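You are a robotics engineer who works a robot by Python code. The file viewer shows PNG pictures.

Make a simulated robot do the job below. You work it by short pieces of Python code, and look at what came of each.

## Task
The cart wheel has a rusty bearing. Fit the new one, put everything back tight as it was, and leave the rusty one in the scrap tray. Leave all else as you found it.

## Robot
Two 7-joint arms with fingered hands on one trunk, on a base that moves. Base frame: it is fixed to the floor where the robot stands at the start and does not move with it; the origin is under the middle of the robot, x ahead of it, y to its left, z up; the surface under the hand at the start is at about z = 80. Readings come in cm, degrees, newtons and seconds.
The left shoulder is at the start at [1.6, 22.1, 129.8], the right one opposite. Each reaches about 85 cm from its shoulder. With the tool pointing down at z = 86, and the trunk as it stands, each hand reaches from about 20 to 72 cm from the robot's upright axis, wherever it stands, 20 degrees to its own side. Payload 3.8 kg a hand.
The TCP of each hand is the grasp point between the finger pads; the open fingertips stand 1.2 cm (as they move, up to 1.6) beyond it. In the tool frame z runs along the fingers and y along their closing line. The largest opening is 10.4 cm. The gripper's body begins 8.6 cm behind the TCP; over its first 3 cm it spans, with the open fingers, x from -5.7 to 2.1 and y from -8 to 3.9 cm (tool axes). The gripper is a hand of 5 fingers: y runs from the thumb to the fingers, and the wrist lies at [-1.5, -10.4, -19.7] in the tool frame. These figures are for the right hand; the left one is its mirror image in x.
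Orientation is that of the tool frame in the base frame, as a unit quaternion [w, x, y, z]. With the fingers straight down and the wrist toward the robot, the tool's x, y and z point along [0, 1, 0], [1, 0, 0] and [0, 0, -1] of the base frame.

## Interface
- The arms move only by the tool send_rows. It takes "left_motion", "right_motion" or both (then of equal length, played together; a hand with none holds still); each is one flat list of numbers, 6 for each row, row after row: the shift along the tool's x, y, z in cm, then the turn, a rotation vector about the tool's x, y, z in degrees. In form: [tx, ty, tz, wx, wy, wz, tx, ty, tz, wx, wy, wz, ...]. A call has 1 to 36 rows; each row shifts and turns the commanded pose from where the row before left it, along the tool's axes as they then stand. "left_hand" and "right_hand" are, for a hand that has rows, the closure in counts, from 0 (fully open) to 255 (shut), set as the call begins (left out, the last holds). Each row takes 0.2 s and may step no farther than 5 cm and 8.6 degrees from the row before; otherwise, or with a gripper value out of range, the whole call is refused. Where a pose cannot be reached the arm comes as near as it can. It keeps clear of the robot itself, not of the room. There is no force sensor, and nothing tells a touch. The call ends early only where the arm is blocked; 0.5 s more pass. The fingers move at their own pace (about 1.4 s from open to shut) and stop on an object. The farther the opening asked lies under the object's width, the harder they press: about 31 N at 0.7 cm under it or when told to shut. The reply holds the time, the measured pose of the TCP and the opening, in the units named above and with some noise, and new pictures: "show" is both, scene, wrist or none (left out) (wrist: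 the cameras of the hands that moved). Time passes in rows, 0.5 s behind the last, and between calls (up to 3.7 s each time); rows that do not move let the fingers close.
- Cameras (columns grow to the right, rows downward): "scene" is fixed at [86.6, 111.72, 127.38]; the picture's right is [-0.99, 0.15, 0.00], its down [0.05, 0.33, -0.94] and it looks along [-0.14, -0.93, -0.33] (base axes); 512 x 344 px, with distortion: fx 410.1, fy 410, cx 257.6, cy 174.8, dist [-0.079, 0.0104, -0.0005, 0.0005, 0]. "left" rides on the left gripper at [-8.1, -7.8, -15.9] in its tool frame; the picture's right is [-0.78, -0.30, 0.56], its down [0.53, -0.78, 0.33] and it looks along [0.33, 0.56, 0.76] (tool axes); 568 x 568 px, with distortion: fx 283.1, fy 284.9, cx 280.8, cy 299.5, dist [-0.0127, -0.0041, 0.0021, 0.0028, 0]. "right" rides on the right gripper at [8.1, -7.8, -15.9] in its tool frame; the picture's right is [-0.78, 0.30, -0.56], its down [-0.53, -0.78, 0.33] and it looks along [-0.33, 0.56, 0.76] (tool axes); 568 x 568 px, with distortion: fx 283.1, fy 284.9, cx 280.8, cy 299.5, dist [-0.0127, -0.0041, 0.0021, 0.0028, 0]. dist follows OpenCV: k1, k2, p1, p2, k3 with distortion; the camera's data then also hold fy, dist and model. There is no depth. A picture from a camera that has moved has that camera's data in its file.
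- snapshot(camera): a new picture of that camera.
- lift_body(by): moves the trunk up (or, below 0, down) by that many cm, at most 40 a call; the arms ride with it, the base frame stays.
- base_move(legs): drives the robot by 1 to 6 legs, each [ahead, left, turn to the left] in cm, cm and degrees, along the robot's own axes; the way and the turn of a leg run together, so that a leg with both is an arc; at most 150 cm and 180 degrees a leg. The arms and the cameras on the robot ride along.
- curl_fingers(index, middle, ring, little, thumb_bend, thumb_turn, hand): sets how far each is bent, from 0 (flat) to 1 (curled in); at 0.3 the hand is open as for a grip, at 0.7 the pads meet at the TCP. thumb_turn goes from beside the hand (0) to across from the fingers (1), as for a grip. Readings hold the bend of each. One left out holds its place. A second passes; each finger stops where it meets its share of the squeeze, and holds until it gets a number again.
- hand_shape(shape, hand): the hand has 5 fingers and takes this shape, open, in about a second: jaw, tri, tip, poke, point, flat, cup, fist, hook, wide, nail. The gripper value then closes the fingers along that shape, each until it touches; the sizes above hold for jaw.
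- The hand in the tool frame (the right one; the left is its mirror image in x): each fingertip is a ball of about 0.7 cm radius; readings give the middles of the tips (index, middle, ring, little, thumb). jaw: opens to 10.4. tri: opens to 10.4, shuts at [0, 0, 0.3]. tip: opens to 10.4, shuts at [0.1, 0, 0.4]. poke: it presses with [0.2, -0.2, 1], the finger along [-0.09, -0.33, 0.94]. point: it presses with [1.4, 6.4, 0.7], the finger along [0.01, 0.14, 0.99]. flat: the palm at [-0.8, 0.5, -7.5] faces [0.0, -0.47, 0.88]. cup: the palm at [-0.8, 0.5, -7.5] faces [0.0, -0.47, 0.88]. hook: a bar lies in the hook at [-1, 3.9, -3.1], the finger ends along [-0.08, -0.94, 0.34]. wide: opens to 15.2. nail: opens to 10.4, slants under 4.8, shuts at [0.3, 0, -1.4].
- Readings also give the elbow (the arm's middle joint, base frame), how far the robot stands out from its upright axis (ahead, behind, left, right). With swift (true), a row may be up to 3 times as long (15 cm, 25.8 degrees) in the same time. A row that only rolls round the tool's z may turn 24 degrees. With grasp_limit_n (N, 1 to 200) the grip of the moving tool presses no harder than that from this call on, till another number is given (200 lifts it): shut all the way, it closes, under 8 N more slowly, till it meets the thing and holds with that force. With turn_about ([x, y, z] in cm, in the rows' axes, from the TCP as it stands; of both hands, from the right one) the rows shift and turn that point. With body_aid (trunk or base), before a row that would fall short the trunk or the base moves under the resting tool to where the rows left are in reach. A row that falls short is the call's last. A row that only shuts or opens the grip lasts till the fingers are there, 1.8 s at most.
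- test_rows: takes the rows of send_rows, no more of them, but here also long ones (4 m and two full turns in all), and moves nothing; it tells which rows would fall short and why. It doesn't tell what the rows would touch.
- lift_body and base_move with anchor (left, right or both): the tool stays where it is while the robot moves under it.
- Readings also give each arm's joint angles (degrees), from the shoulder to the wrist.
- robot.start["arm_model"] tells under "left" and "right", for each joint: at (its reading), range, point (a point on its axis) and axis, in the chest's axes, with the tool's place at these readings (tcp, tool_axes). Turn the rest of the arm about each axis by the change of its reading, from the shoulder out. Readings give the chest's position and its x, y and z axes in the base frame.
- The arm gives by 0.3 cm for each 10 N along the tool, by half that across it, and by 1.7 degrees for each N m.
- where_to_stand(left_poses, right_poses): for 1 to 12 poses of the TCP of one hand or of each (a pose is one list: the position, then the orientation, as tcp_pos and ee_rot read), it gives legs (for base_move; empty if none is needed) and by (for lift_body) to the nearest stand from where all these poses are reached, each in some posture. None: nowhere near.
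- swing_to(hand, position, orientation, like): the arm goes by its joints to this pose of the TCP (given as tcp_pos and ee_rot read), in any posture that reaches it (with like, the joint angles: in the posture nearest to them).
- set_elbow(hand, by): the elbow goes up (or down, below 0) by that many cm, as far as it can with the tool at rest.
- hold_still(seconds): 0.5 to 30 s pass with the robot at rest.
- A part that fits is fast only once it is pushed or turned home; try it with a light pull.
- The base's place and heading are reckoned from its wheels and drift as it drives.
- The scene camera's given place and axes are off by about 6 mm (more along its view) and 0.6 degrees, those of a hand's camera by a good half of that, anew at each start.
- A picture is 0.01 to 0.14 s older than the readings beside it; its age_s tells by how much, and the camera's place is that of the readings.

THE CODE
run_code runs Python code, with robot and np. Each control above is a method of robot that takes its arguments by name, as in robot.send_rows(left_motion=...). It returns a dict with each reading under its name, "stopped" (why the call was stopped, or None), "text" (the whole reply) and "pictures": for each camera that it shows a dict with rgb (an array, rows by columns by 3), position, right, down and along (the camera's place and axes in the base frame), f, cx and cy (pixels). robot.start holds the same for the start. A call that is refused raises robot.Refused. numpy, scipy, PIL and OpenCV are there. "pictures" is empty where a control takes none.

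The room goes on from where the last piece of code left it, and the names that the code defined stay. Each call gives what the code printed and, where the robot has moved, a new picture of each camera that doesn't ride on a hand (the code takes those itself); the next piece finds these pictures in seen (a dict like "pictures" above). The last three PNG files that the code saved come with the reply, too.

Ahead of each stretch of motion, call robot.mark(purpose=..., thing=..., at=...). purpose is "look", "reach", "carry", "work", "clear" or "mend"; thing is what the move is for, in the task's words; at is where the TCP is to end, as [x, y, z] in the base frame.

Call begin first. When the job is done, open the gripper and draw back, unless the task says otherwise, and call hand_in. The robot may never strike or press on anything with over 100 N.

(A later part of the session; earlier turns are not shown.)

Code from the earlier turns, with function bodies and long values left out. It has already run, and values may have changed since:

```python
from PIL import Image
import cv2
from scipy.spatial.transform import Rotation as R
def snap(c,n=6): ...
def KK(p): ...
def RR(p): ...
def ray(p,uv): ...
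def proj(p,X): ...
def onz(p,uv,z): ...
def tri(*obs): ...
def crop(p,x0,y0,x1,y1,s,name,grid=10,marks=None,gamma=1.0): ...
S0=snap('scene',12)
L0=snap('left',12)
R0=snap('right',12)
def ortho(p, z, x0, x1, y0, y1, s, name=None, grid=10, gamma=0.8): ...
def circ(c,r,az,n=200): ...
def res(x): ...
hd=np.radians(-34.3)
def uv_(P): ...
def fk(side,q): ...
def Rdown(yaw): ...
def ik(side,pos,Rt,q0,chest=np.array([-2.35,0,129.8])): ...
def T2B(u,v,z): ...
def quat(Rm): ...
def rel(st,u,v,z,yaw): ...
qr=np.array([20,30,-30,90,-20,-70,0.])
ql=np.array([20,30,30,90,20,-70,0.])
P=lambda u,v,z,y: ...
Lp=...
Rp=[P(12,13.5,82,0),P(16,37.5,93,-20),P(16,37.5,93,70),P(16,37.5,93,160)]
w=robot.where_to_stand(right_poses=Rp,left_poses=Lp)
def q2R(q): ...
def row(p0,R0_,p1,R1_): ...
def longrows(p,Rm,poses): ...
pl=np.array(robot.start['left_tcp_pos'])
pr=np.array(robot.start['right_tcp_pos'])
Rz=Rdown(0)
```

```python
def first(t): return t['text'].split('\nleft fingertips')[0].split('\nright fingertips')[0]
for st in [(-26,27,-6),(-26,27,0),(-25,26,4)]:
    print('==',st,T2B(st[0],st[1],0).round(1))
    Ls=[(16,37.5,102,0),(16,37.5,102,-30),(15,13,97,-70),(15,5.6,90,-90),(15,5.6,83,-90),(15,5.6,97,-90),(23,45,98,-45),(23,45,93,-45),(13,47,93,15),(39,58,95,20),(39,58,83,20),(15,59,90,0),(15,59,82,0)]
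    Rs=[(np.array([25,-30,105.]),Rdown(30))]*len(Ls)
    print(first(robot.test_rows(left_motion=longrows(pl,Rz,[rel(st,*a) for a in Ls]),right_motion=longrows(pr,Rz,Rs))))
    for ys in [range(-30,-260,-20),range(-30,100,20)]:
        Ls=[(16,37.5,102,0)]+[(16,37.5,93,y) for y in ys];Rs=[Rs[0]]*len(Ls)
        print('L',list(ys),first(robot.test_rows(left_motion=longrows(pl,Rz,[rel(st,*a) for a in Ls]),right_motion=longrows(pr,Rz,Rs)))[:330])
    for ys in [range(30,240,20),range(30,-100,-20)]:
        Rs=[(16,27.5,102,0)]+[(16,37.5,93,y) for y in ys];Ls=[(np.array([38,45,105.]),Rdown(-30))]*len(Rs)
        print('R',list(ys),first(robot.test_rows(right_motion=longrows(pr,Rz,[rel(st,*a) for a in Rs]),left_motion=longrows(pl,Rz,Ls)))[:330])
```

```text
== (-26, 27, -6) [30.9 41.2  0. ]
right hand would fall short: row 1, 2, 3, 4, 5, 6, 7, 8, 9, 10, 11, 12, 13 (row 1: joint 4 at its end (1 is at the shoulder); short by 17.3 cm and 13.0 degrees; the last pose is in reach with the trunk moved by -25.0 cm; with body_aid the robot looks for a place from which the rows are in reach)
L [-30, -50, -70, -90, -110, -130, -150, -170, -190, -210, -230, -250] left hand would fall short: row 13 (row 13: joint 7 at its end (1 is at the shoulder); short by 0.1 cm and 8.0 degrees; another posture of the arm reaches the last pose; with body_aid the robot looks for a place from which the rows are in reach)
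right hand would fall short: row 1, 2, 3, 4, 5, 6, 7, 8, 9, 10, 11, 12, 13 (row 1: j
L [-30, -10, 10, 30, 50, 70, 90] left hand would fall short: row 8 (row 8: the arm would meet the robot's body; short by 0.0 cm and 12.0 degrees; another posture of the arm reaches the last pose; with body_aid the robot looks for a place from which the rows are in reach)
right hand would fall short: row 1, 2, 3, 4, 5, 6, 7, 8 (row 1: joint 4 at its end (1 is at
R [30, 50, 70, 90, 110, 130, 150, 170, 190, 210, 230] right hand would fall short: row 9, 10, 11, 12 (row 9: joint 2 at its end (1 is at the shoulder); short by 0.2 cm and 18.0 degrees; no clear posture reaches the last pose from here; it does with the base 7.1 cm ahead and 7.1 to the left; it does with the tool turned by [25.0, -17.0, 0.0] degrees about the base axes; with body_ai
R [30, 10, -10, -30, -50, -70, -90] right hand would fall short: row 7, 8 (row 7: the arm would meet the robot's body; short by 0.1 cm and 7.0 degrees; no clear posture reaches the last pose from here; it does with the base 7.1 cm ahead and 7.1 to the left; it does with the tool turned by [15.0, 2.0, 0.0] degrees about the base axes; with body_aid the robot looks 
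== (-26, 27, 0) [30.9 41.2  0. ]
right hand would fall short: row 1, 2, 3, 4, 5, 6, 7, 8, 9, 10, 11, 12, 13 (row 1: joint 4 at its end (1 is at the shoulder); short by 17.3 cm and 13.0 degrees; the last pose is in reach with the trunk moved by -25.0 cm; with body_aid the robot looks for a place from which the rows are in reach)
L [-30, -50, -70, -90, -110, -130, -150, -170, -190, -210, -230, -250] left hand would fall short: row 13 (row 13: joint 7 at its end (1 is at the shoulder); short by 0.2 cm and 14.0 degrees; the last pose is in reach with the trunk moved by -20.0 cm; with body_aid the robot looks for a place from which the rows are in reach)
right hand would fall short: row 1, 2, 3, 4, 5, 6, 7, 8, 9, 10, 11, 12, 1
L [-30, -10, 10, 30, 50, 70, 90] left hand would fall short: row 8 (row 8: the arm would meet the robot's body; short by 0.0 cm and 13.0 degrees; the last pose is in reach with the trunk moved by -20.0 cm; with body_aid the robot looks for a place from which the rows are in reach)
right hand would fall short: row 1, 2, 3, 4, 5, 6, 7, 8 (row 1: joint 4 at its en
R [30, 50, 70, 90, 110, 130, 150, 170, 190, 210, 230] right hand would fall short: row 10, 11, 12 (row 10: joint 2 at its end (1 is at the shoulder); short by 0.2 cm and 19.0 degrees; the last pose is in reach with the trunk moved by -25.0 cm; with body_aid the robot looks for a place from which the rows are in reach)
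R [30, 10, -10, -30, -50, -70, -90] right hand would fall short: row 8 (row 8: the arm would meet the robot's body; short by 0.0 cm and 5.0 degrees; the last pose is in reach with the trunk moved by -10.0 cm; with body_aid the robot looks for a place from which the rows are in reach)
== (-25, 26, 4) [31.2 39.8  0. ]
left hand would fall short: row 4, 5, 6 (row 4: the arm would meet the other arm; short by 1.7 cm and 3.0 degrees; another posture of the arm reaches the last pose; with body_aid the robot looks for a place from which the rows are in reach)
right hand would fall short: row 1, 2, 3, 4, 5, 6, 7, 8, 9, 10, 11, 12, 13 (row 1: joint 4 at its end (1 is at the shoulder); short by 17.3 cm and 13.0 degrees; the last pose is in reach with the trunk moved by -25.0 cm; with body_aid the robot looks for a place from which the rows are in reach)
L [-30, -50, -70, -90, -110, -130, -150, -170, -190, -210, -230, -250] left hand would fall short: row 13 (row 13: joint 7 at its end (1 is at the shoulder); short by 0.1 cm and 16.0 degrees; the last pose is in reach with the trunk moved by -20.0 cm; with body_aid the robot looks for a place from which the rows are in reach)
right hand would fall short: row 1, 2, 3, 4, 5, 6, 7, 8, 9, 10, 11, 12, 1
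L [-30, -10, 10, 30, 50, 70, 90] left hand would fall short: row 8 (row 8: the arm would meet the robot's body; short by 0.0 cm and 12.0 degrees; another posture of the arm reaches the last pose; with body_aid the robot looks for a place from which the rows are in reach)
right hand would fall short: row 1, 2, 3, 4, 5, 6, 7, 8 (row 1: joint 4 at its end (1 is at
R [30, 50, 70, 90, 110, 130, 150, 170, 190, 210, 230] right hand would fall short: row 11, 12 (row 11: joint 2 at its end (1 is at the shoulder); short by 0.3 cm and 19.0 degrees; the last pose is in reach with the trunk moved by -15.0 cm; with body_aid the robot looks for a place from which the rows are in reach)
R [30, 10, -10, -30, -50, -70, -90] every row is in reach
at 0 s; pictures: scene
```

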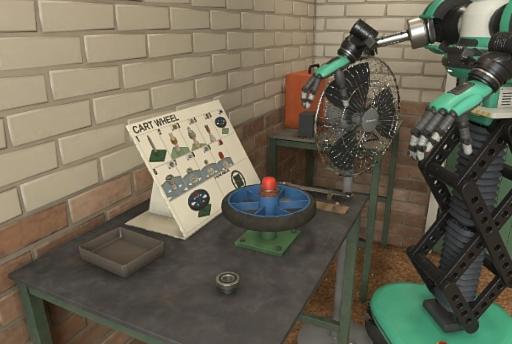

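```python
st=(-25.5,24.5,-3)
th=np.radians(st[2])+hd;D=T2B(st[0],st[1],0)[:2]
def rot2(a): return np.array([[np.cos(a),-np.sin(a)],[np.sin(a),np.cos(a)]])
leg=rot2(-th/2)@D*(th/2)/np.sin(th/2);print(D,leg,np.degrees(th))
foot=np.array([[24,0],[23,18],[20,26],[13,32],[0,30],[-20,22],[-38,6]]);foot=np.r_[foot,foot*[1,-1]]
for t in np.linspace(0.1,1,10):
    a=th*t;c=rot2(a/2)@leg*t*np.sin(a/2)/(a/2);F=foot@rot2(a).T+c
    f2=uv_(np.c_[F,np.zeros(len(F))]);print(round(t,1),'leg',np.linalg.norm(F-[41.5,5],axis=1).min().round(1),'fanfoot',(np.linalg.norm(F-[33,-21],axis=1).min()-17).round(1),'maxv behind',f2[f2[:,0]<-21,1].max().round(1),'maxu',f2[:,0].max().round(1),'RH',uv_(np.r_[rot2(a)@[49.8,-1]+c,0]).round(0),'LH',uv_(np.r_[rot2(a)@[41,43.5]+c,0]).round(0))
robot.mark(purpose='reach',thing='cart wheel',at=[49.8,-1,107.2])
r=robot.set_elbow(hand='right',by=10);print(r['text'])
```

```text
[29.94088169 38.80932246] [16.24331022 47.17476399] -37.3
0.1 leg 15.9 fanfoot -5.7 maxv behind 14.6 maxu 0.9 RH [[14.  5.  0.]] LH [[-16.  39.   0.]]
0.2 leg 13.9 fanfoot -4.2 maxv behind 19.8 maxu -0.8 RH [[15.  7.  0.]] LH [[-13.  43.   0.]]
0.3 leg 12.4 fanfoot -3.7 maxv behind 24.8 maxu -2.3 RH [[15.  9.  0.]] LH [[-10.  46.   0.]]
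0.4 leg 11.5 fanfoot -2.7 maxv behind 29.8 maxu -3.4 RH [[16. 11.  0.]] LH [[-7. 50.  0.]]
0.5 leg 11.5 fanfoot -1.1 maxv behind 34.6 maxu -3.9 RH [[17. 13.  0.]] LH [[-3. 53.  0.]]
0.6 leg 12.4 fanfoot 0.8 maxv behind 39.2 maxu -4.3 RH [[18. 15.  0.]] LH [[ 1. 56.  0.]]
0.7 leg 10.6 fanfoot 2.9 maxv behind 43.7 maxu -4.4 RH [[20. 16.  0.]] LH [[ 5. 59.  0.]]
0.8 leg 8.5 fanfoot 5.2 maxv behind 44.9 maxu -4.3 RH [[21. 18.  0.]] LH [[ 9. 62.  0.]]
0.9 leg 7.2 fanfoot 7.7 maxv behind 49.8 maxu -3.2 RH [[23. 19.  0.]] LH [[13. 64.  0.]]
1.0 leg 6.9 fanfoot 10.2 maxv behind 54.5 maxu -1.5 RH [[24. 21.  0.]] LH [[18. 66.  0.]]
time_s: 1.3
left_tcp_pos: [40.96, 43.45, 105.49]
left_ee_rot: [0.0, 0.707, 0.707, 0.0]
left_grip_width: 10.36
left_shape: jaw
left_bend: [0.3, 0.3, 0.3, 0.3, 0.3, 0.97]
left_fingertips: [[-0.52, 5.79, 0.32], [1.11, 5.92, 0.39], [2.79, 5.9, 0.0], [4.31, 5.71, -1.84], [0.02, -5.92, 0.16]]
left_joint angles: [-3.2, 39.4, 29.1, 118.2, 47.6, -88.2, -1.7]
left_elbow: [2.53, 41.94, 107.94]
right_tcp_pos: [49.58, -0.89, 107.21]
right_ee_rot: [0.0, 0.707, 0.707, 0.0]
right_grip_width: 10.35
right_shape: jaw
right_bend: [0.3, 0.3, 0.3, 0.3, 0.3, 0.97]
right_fingertips: [[0.67, 5.78, 0.25], [-1.13, 5.87, 0.4], [-2.8, 5.87, 0.07], [-4.27, 5.68, -1.96], [-0.03, -5.94, 0.23]]
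right_joint angles: [96.2, 28.2, -99.8, 105.1, 55.1, -75.2, 84.1]
right_elbow: [28.78, -33.43, 131.56]
trunk travel left (down, up): [-36.9, 8.7]
robot x, y, heading: [0.04, 0.17, 0.0]
stands out: [57.3, 38.4, 49.7, 39.6]
chest position: [-2.33, -0.07, 129.78]
chest axes: [[0.9998, 0.0, -0.0219], [0.0, 1.0, -0.0001], [0.0219, 0.0001, 0.9998]]
at 1 s; pictures: scene
```

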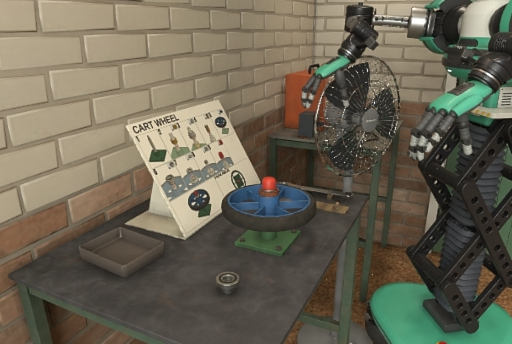

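```python
def arc(l,t=1.):
    a=np.radians(l[2])*t
    return (rot2(a/2)@np.array(l[:2])*t*(np.sin(a/2)/(a/2) if abs(a)>1e-9 else 1)),a
l1=[0,22,-14];c1,a1=arc(l1);a2=th-a1
l2=list(rot2(-a2/2)@rot2(-a1)@(D-c1)*(a2/2)/np.sin(a2/2))+[np.degrees(a2)];print(l1,l2)
mn=99
for t in np.linspace(0.1,1,10):
    c,a=arc(l2,t);c=c1+rot2(a1)@c;a+=a1;F=foot@rot2(a).T+c;mn=min(mn,np.linalg.norm(F-[41.5,5],axis=1).min())
print(mn)
if mn>6:
    robot.mark(purpose='reach',thing='cart wheel',at=[88.9,48.5,105.5])
    r=robot.base_move(legs=[l1,[float(x) for x in l2]]);print(r['text'])
    L1=snap('left',12);R1=snap('right',12);S1=snap('scene',8)
    crop(L1,0,0,568,568,2,'a.png',grid=50);crop(R1,0,0,568,568,2,'b.png',grid=50)
```

```text
[0, 22, -14] [np.float64(17.327830776600265), np.float64(27.340495238073878), np.float64(-23.299999999999994)]
6.945066737036887
time_s: 5.5
left_tcp_pos: [88.75, 48.57, 105.4]
left_ee_rot: [0.0, 0.896, 0.444, -0.001]
left_grip_width: 10.36
left_shape: jaw
left_bend: [0.3, 0.3, 0.3, 0.3, 0.3, 0.97]
left_fingertips: [[-0.52, 5.79, 0.32], [1.11, 5.92, 0.39], [2.79, 5.9, 0.0], [4.31, 5.71, -1.84], [0.02, -5.92, 0.16]]
left_joint angles: [-3.2, 39.4, 29.1, 118.3, 47.6, -88.2, -1.7]
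left_elbow: [57.35, 70.4, 107.94]
right_tcp_pos: [69.12, 8.03, 107.21]
right_ee_rot: [-0.001, 0.895, 0.445, -0.001]
right_grip_width: 10.35
right_shape: jaw
right_bend: [0.3, 0.3, 0.3, 0.3, 0.3, 0.97]
right_fingertips: [[0.67, 5.78, 0.25], [-1.13, 5.87, 0.4], [-2.8, 5.87, 0.07], [-4.27, 5.68, -1.96], [-0.03, -5.94, 0.23]]
right_joint angles: [96.1, 28.2, -99.7, 105.1, 55.0, -75.2, 84.1]
right_elbow: [32.58, -5.3, 131.58]
trunk travel left (down, up): [-36.9, 8.7]
robot x, y, heading: [30.17, 38.77, -36.7]
stands out: [57.4, 36.0, 49.8, 39.5]
chest position: [28.23, 40.04, 129.89]
chest axes: [[0.7968, -0.6038, -0.0226], [0.604, 0.797, -0.0012], [0.0187, -0.0127, 0.9997]]
at 5 s; pictures: scene, a.png, b.png
```

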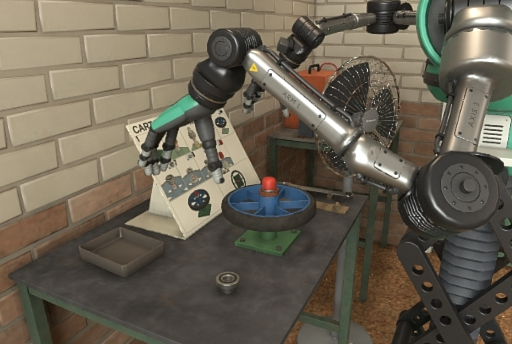

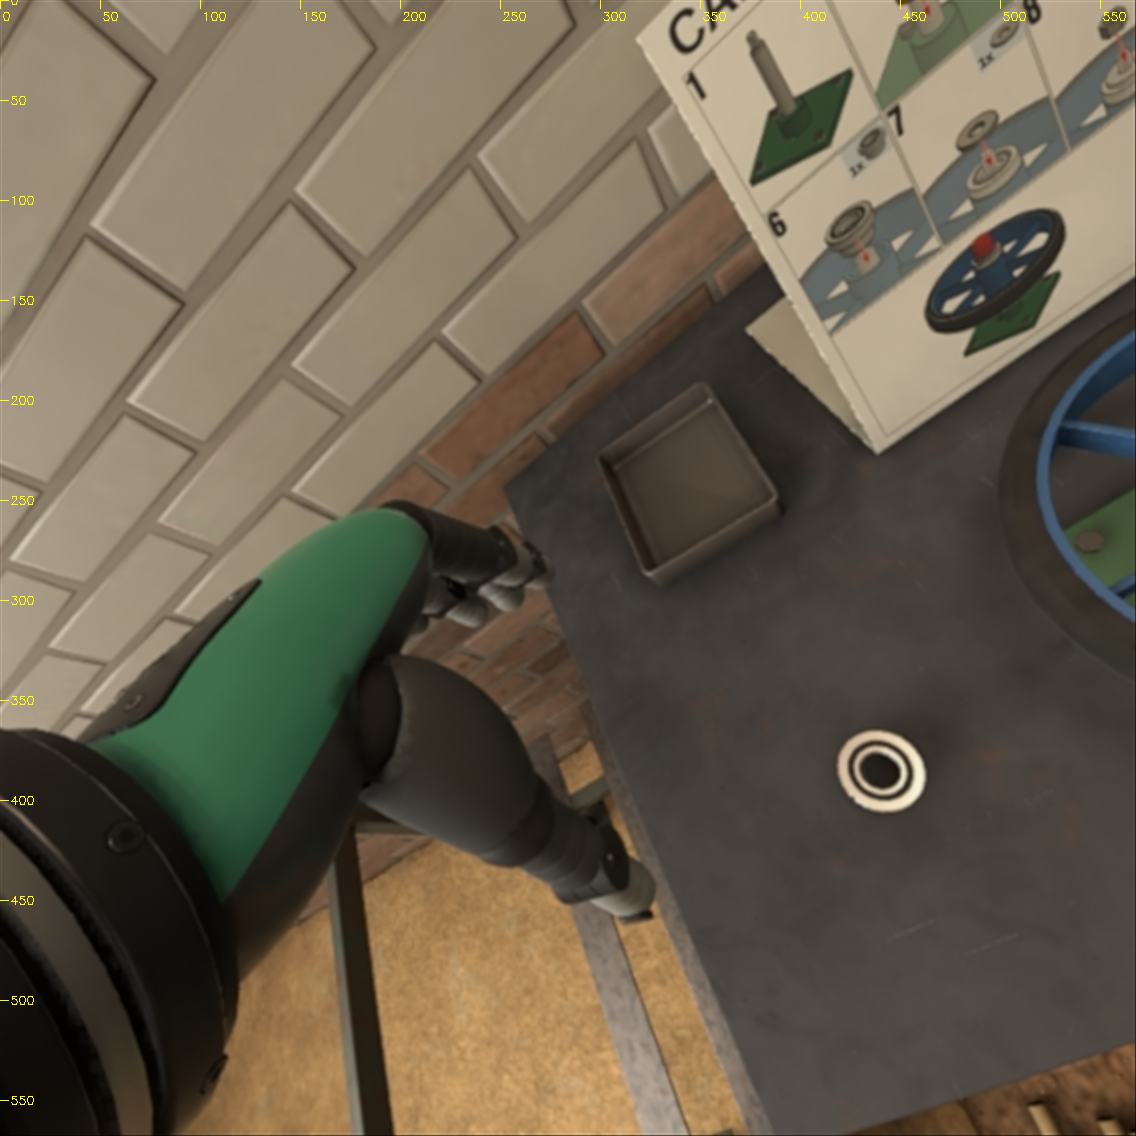

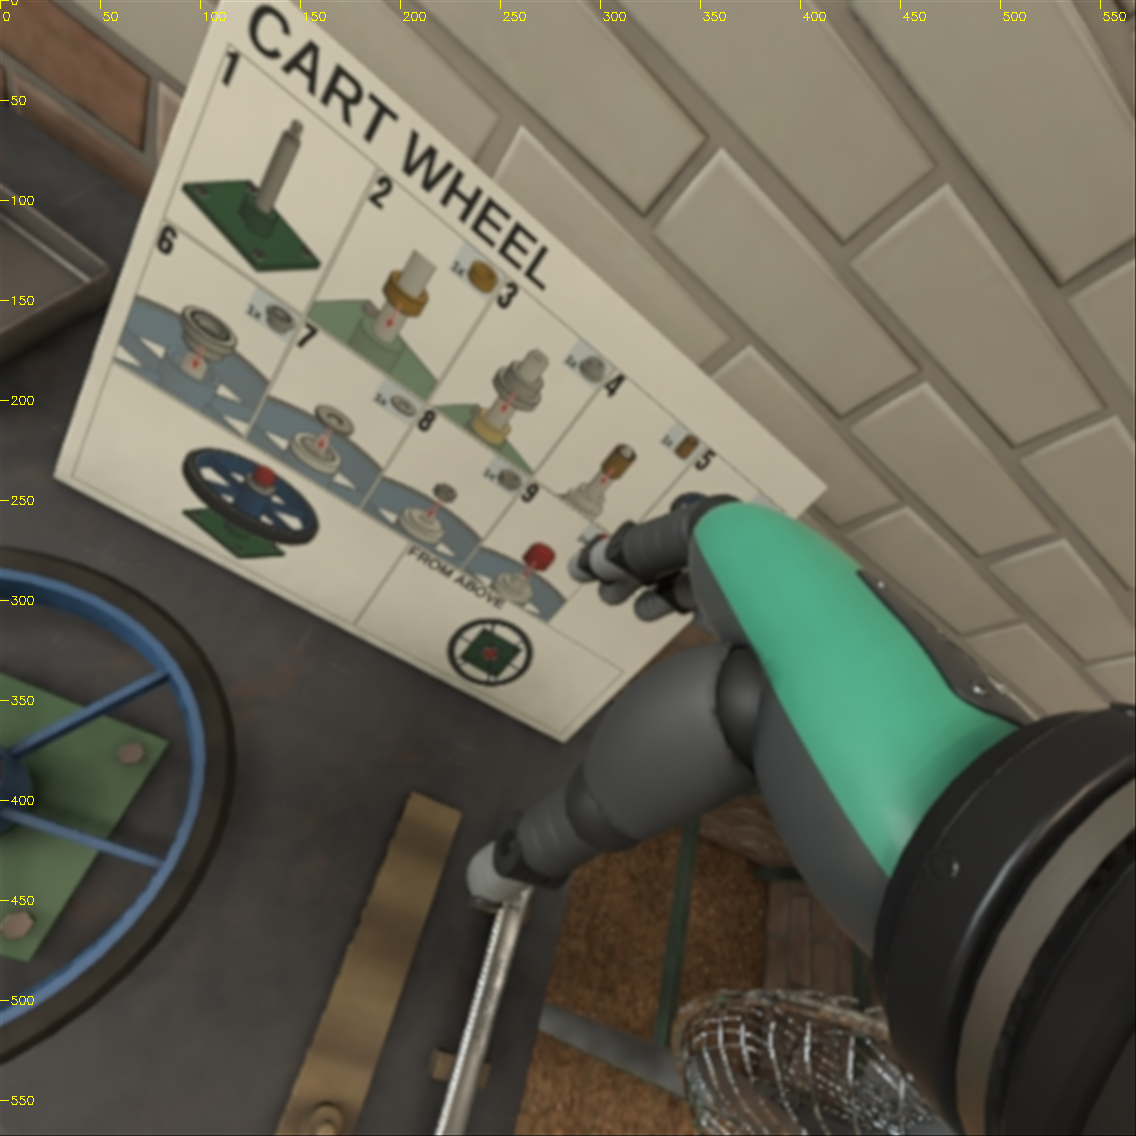

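```python
rs=[robot.snapshot(camera='left') for i in range(20)]
print(rs[0].keys());print(rs[0]['text'])
A=np.array([np.r_[q['pictures']['left']['position'],q['pictures']['left']['along']] for q in rs]);print(A.mean(0),A.std(0));print(A[:4])
print(np.std([q['pictures']['left']['rgb'].astype(float) for q in rs],0).mean())
print(r['left_tcp_pos'],r['left_ee_rot'],type(r['left_tcp_pos']))
print(robot.test_rows(left_motion=[0,0,0,0,0,0]))
```

```text
dict_keys(['stopped', 'text', 'taken', 'pictures'])
taken
[ 7.770e+01  4.679e+01  1.213e+02  6.440e-01 -6.850e-02 -7.620e-01] [1.42108547e-14 1.42108547e-14 0.00000000e+00 0.00000000e+00
 0.00000000e+00 2.22044605e-16]
[[ 7.770e+01  4.679e+01  1.213e+02  6.440e-01 -6.850e-02 -7.620e-01]
 [ 7.770e+01  4.679e+01  1.213e+02  6.440e-01 -6.850e-02 -7.620e-01]
 [ 7.770e+01  4.679e+01  1.213e+02  6.440e-01 -6.850e-02 -7.620e-01]
 [ 7.770e+01  4.679e+01  1.213e+02  6.440e-01 -6.850e-02 -7.620e-01]]
5.678708198014938
[88.75, 48.57, 105.4] [0.0, 0.896, 0.444, -0.001] <class 'list'>
{'stopped': None, 'text': 'every row is in reach\nleft fingertips at the last pose, as now bent (base frame): [[93.0, 44.6, 105.2], [94.1, 45.9, 105.1], [95.2, 47.2, 105.5], [95.9, 48.6, 107.4], [84.0, 52.1, 105.3]]', 'every row is in reach': '', 'left fingertips at the last pose, as now bent (base frame)': [[93.0, 44.6, 105.2], [94.1, 45.9, 105.1], [95.2, 47.2, 105.5], [95.9, 48.6, 107.4], [84.0, 52.1, 105.3]], 'pictures': {}}
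at 5 s; pictures: scene
```

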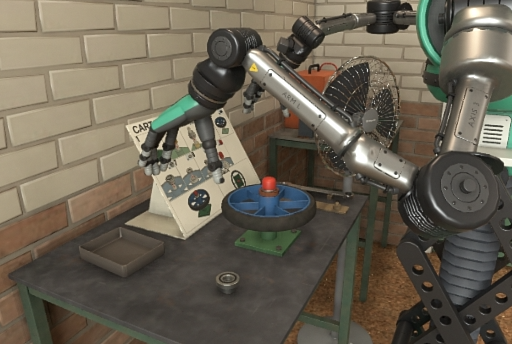

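```python
print('newb',onz(L1,(441,385.5),82.3),'was',onz(L0,(281.2,203.3),82.3),onz(S0,(227.3,278.3),82.3))
print('board corner',tri((L1,(438.5,227)),(R1,(27,238))),'was 90.88 23.03 80.45')
print('strip far',onz(R1,(206.5,396),80.4),onz(R1,(230.5,406),80.4))
print('bolts',onz(R1,(66,376.5),81.2),onz(R1,(9,462.5),81.2),onz(R0,(65.5,202),81.2))
# nominal mounts
def mount(p,pos,Rm): return Rm.T@(p['position']-pos),Rm.T@RR(p).T
mL=mount(L0,np.array([40.945,43.45,105.5]),Rdown(0));mR=mount(R0,np.array([49.7,-0.95,107.2]),Rdown(0));print(mL,mR)
print(mount(L1,np.array(r['left_tcp_pos']),q2R(r['left_ee_rot'])),mount(R1,np.array(r['right_tcp_pos']),q2R(r['right_ee_rot'])))
```

```text
newb [82.85958325 45.2225404  82.3       ] was [82.05959268 44.43783018 82.3       ] [82.33834606 43.8626874  82.3       ]
board corner (array([91.83, 23.49, 79.09]), [array([-0.9, -0.7]), array([-0.4,  1.2])]) was 90.88 23.03 80.45
strip far [67.00964455  3.29572849 80.4       ] [64.70439126 -0.15189031 80.4       ]
bolts [73.06064007 19.83511398 81.2       ] [65.51092822 24.93908696 81.2       ] [64.91623146 24.80040746 81.2       ]
(array([ -8.18 ,  -8.035, -15.88 ]), array([[-0.77729672,  0.53311549,  0.33406238],
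       [-0.29535897, -0.77805785,  0.55442679],
       [ 0.55549337,  0.3322858 ,  0.76224226]])) (array([  8.12,  -8.  , -15.79]), array([[-0.77543964, -0.53550007, -0.33456397],
       [ 0.29603885, -0.77634443,  0.55646233],
       [-0.55772249,  0.33245901,  0.76053707]]))
(array([ -8.13788167,  -7.72828065, -15.87858495]), array([[-0.77601237,  0.53318749,  0.33692122],
       [-0.29410552, -0.77845686,  0.554533  ],
       [ 0.55794869,  0.33123408,  0.76090554]])) (array([  7.98338381,  -7.75214599, -15.75645948]), array([[-0.77575201, -0.53486897, -0.33484924],
       [ 0.29501632, -0.77647391,  0.55682461],
       [-0.5578299 ,  0.33317182,  0.76014627]]))
at 5 s; pictures: none, as the robot has not moved
```

```python
from scipy.spatial.transform import Slerp
from scipy.interpolate import PchipInterpolator
def orth(M): u,s,v=np.linalg.svd(M);return u@v
MR={'right':orth(np.array([[-0.776,-0.534,-0.335],[0.295,-0.777,0.5555],[-0.557,0.333,0.761]])),
    'left':orth(np.array([[-0.776,0.534,0.335],[-0.295,-0.777,0.5555],[0.557,0.333,0.761]]))}
MT={'right':np.array([8.1,-7.8,-15.87]),'left':np.array([-8.1,-7.8,-15.87])}
def tcp_of(p,side):
    Rm=RR(p).T@MR[side].T; return p['position']-Rm@MT[side],Rm
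def yaw_of(Rm): return np.degrees(np.arctan2(Rm[1,1],Rm[0,1]))
def now(side): return tcp_of(robot.snapshot(camera=side)['pictures'][side],side)
cmd={}
for s in('left','right'):
    p,Rm=now(s);cmd[s]=(p,Rm);print(s,p.round(2),yaw_of(Rm),Rm[:,2].round(4))
HD=np.degrees(hd)
def path(side,wps,n=None,vs=3.5,ws=7.5,ease=True):
    # wps: list of (pos,R); a smooth path from the commanded pose
    Ps=np.array([cmd[side][0]]+[np.array(w[0],float) for w in wps]);Rs=R.from_matrix([cmd[side][1]]+[w[1] for w in wps])
    d=np.array([max(np.linalg.norm(Ps[i+1]-Ps[i])/vs,np.degrees((Rs[i].inv()*Rs[i+1]).magnitude())/ws,1e-3) for i in range(len(wps))])
    s=np.r_[0,np.cumsum(d)];f=PchipInterpolator(s,Ps) if len(wps)>1 else (lambda t:Ps[0]+np.outer(t/s[-1],Ps[1]-Ps[0]));sl=Slerp(s,Rs)
    m=n or max(1,int(np.ceil(s[-1]+(1.5 if ease and s[-1]>1.5 else 0))))
    w=np.ones(m)
    if ease and m>=4: w[0]=w[-1]=0.45;w[1]=w[-2]=0.85
    t=np.clip(np.cumsum(w)/w.sum()*s[-1],0,s[-1])
    return list(zip(f(t),sl(t).as_matrix()))
LOG=[]
def brief(r,sides):
    for s in sides:
        p,Rm=now(s);e=p-cmd[s][0];ea=np.degrees(R.from_matrix(Rm@cmd[s][1].T).as_rotvec())
        print(s,'t',r['time_s'],'tcp',p.round(2),'yaw %.1f'%yaw_of(Rm),'err',e.round(2),ea.round(2),'w',r[s+'_grip_width'],'q',r[s+'_joint angles'],'stop',r['stopped'])
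def send(left=None,right=None,quiet=False,**kw):
    global last
    a={}
    for s,ps in(('left',left),('right',right)):
        if ps is not None: a[s+'_motion']=longrows(cmd[s][0],cmd[s][1],ps)
    r=robot.send_rows(**a,**kw);last=r
    for s,ps in(('left',left),('right',right)):
        if ps is not None: cmd[s]=(np.array(ps[-1][0],float),ps[-1][1])
    extra=[l for l in r['text'].split('\n') if not l.startswith(('left_','right_','time_s','trunk tr','robot x','stands out','chest '))]
    if extra: print('EXTRA',extra)
    if not quiet: brief(r,[s for s,ps in(('left',left),('right',right)) if ps is not None])
    return r
def test(left=None,right=None):
    a={}
    for s,ps in(('left',left),('right',right)):
        if ps is not None: a[s+'_motion']=longrows(cmd[s][0],cmd[s][1],ps)
    return first(robot.test_rows(**a))
def hold(side,n=1): return [cmd[side]]*n
def TP(u,v,z,y): return (T2B(u,v,z),Rdown(y+HD))
O=np.array([37.7,4.6])
pL=path('left',[TP(16.5,43,103,-30)],n=13)
pR=path('right',[TP(8,11,103,25),TP(-6,6,91,50)],n=13)
print(test(pL,pR))
```

```text
left [ 88.78  48.54 105.41] -37.1797382364727 [-1.6e-03  8.0e-04 -1.0e+00]
right [ 69.1    7.89 107.11] -37.081291158577415 [-2.2e-03 -2.0e-04 -1.0e+00]
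right hand would fall short: row 7, 8, 9, 10, 11, 12, 13 (row 7: joint 4 at its end (1 is at the shoulder); short by 1.1 cm and 1.0 degrees; the last pose is in reach with the trunk moved by 5.0 cm; with body_aid the robot looks for a place from which the rows are in reach)
at 5 s; pictures: scene
```

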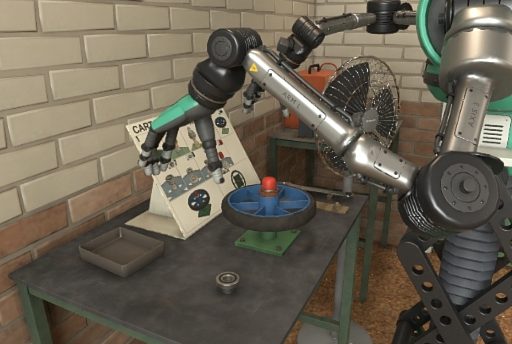

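```python
pR=path('right',[TP(10,12,96,25),TP(-9,5,85,50)],n=15);pL=path('left',[TP(16.5,43,103,-30)],n=15)
t=test(pL,pR);print(t)
if t.startswith('every'):
    robot.mark(purpose='reach',thing='red cap',at=list(pL[-1][0]))
    send(pL,pR,left_hand=90,right_hand=110)
    L2=snap('left',12);R2=snap('right',12)
    crop(L2,0,0,568,568,2,'a.png',grid=50);crop(R2,0,0,568,568,2,'b.png',grid=50)
    print(last['left_fingertips'],last['right_elbow'],last['left_elbow'])
```

```text
every row is in reach
EXTRA ["left joints allow a turn about the tool's z of: [200.0, -90.0]", "right joints allow a turn about the tool's z of: [100.0, 0.0]"]
left t 9.2 tcp [ 75.16  30.87 103.15] yaw -64.5 err [-0.4   0.04  0.15] [-0.14 -0.25 -0.15] w 6.92 q [5.4, 35.9, -1.6, 130.0, 44.3, -86.9, 0.9] stop None
right t 9.2 tcp [32.91 13.83 85.14] yaw 15.8 err [-0.17  0.03  0.14] [0.04 0.03 0.08] w 5.87 q [67.8, 86.6, -133.5, 139.4, -5.9, -23.3, 50.3] stop None
[[-0.58, 3.95, 0.41], [1.07, 4.13, 0.37], [2.77, 4.03, -0.03], [4.23, 4.45, -1.29], [0.06, -4.19, 0.31]] [2.34, -4.75, 126.16] [58.67, 66.07, 106.05]
at 9 s; pictures: scene, a.png, b.png
```

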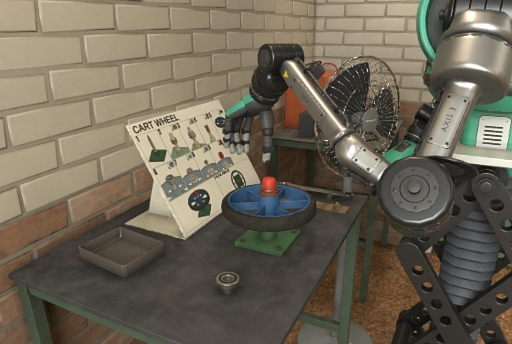

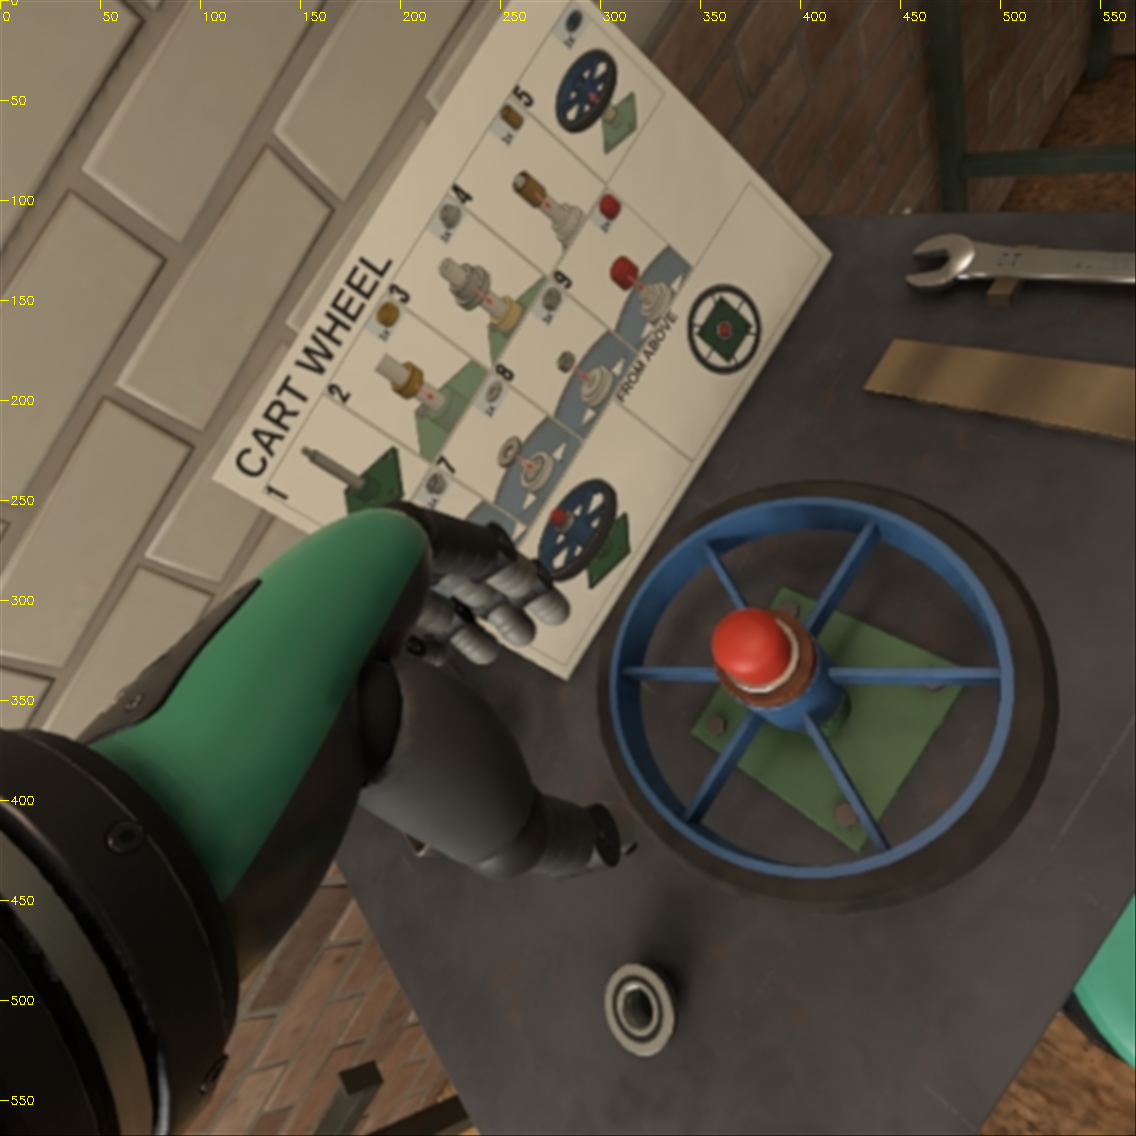

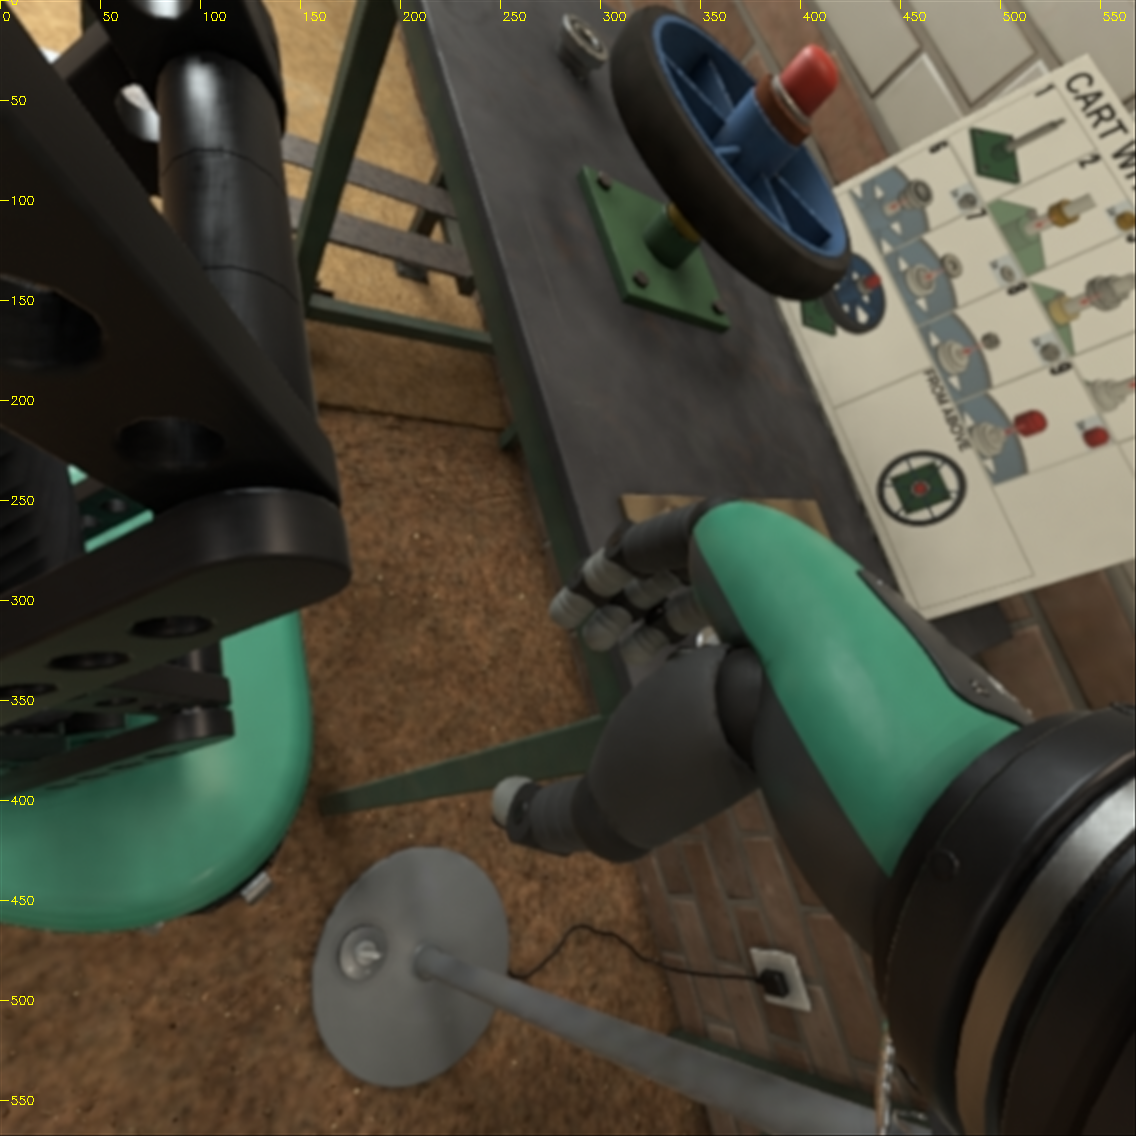

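```python
S2=snap('scene',8)
VW={'S':(S0,'scene',0),'L0':(L0,'left',0),'R0':(R0,'right',0),'L1':(L1,'left',1),'R1':(R1,'right',1),'L2':(L2,'left',1),'R2':(R2,'right',1)}
crop(L2,335,280,495,440,7,'a.png',gamma=0.8)
crop(R2,270,0,440,175,7,'b.png',gamma=0.7)
# board plane
bl=tri((L2,(284,340)),(R1,(27,238)),(L1,(438.5,227)));br=tri((L2,(416,128)),(R1,(282,371)));tl=tri((L2,(106,239)),(R2,(543,27)),(L1,(318,19)))
print(bl,br,tl)
def planeimg(p,o,e1,e2,w,h,s):
    a,b=np.meshgrid(np.arange(int(w*s))/s,np.arange(int(h*s))/s);P_=o+a[...,None]*e1+b[...,None]*e2
    uv=proj(p,P_.reshape(-1,3)).reshape(a.shape+(2,)).astype(np.float32)
    return cv2.remap(p['rgbf'].astype(np.float32),uv[...,0],uv[...,1],cv2.INTER_CUBIC),uv
e1=br[0]-bl[0];W=np.linalg.norm(e1);e1/=W;e2=bl[0]-tl[0];e2-=e1*(e1@e2);Hh=np.linalg.norm(e2);e2/=Hh;o=bl[0]-e2*Hh;print(W,Hh)
PI={k:planeimg(v[0],o,e1,e2,W,Hh,10) for k,v in VW.items()}
ims=[PI[k][0] for k in PI]+[PI['S'][0]*0]
Image.fromarray(np.vstack([np.hstack(ims[:4]),np.hstack(ims[4:])]).clip(0,255).astype(np.uint8)).save('c.png')
```

```text
(array([91.81, 23.41, 79.09]), [array([-0.2,  0.8]), array([0.3, 1.4]), array([-0.6, -1.1])]) (array([ 67.6 , -12.2 ,  78.84]), [array([-1.9,  1.2]), array([0.7, 1.7])]) (array([103.63,  15.21, 106.04]), [array([0.2, 3.1]), array([1.6, 0.5]), array([ 0.8, -1.7])])
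43.06110425894813 30.54921382617882
at 9 s; pictures: a.png, b.png, c.png
```

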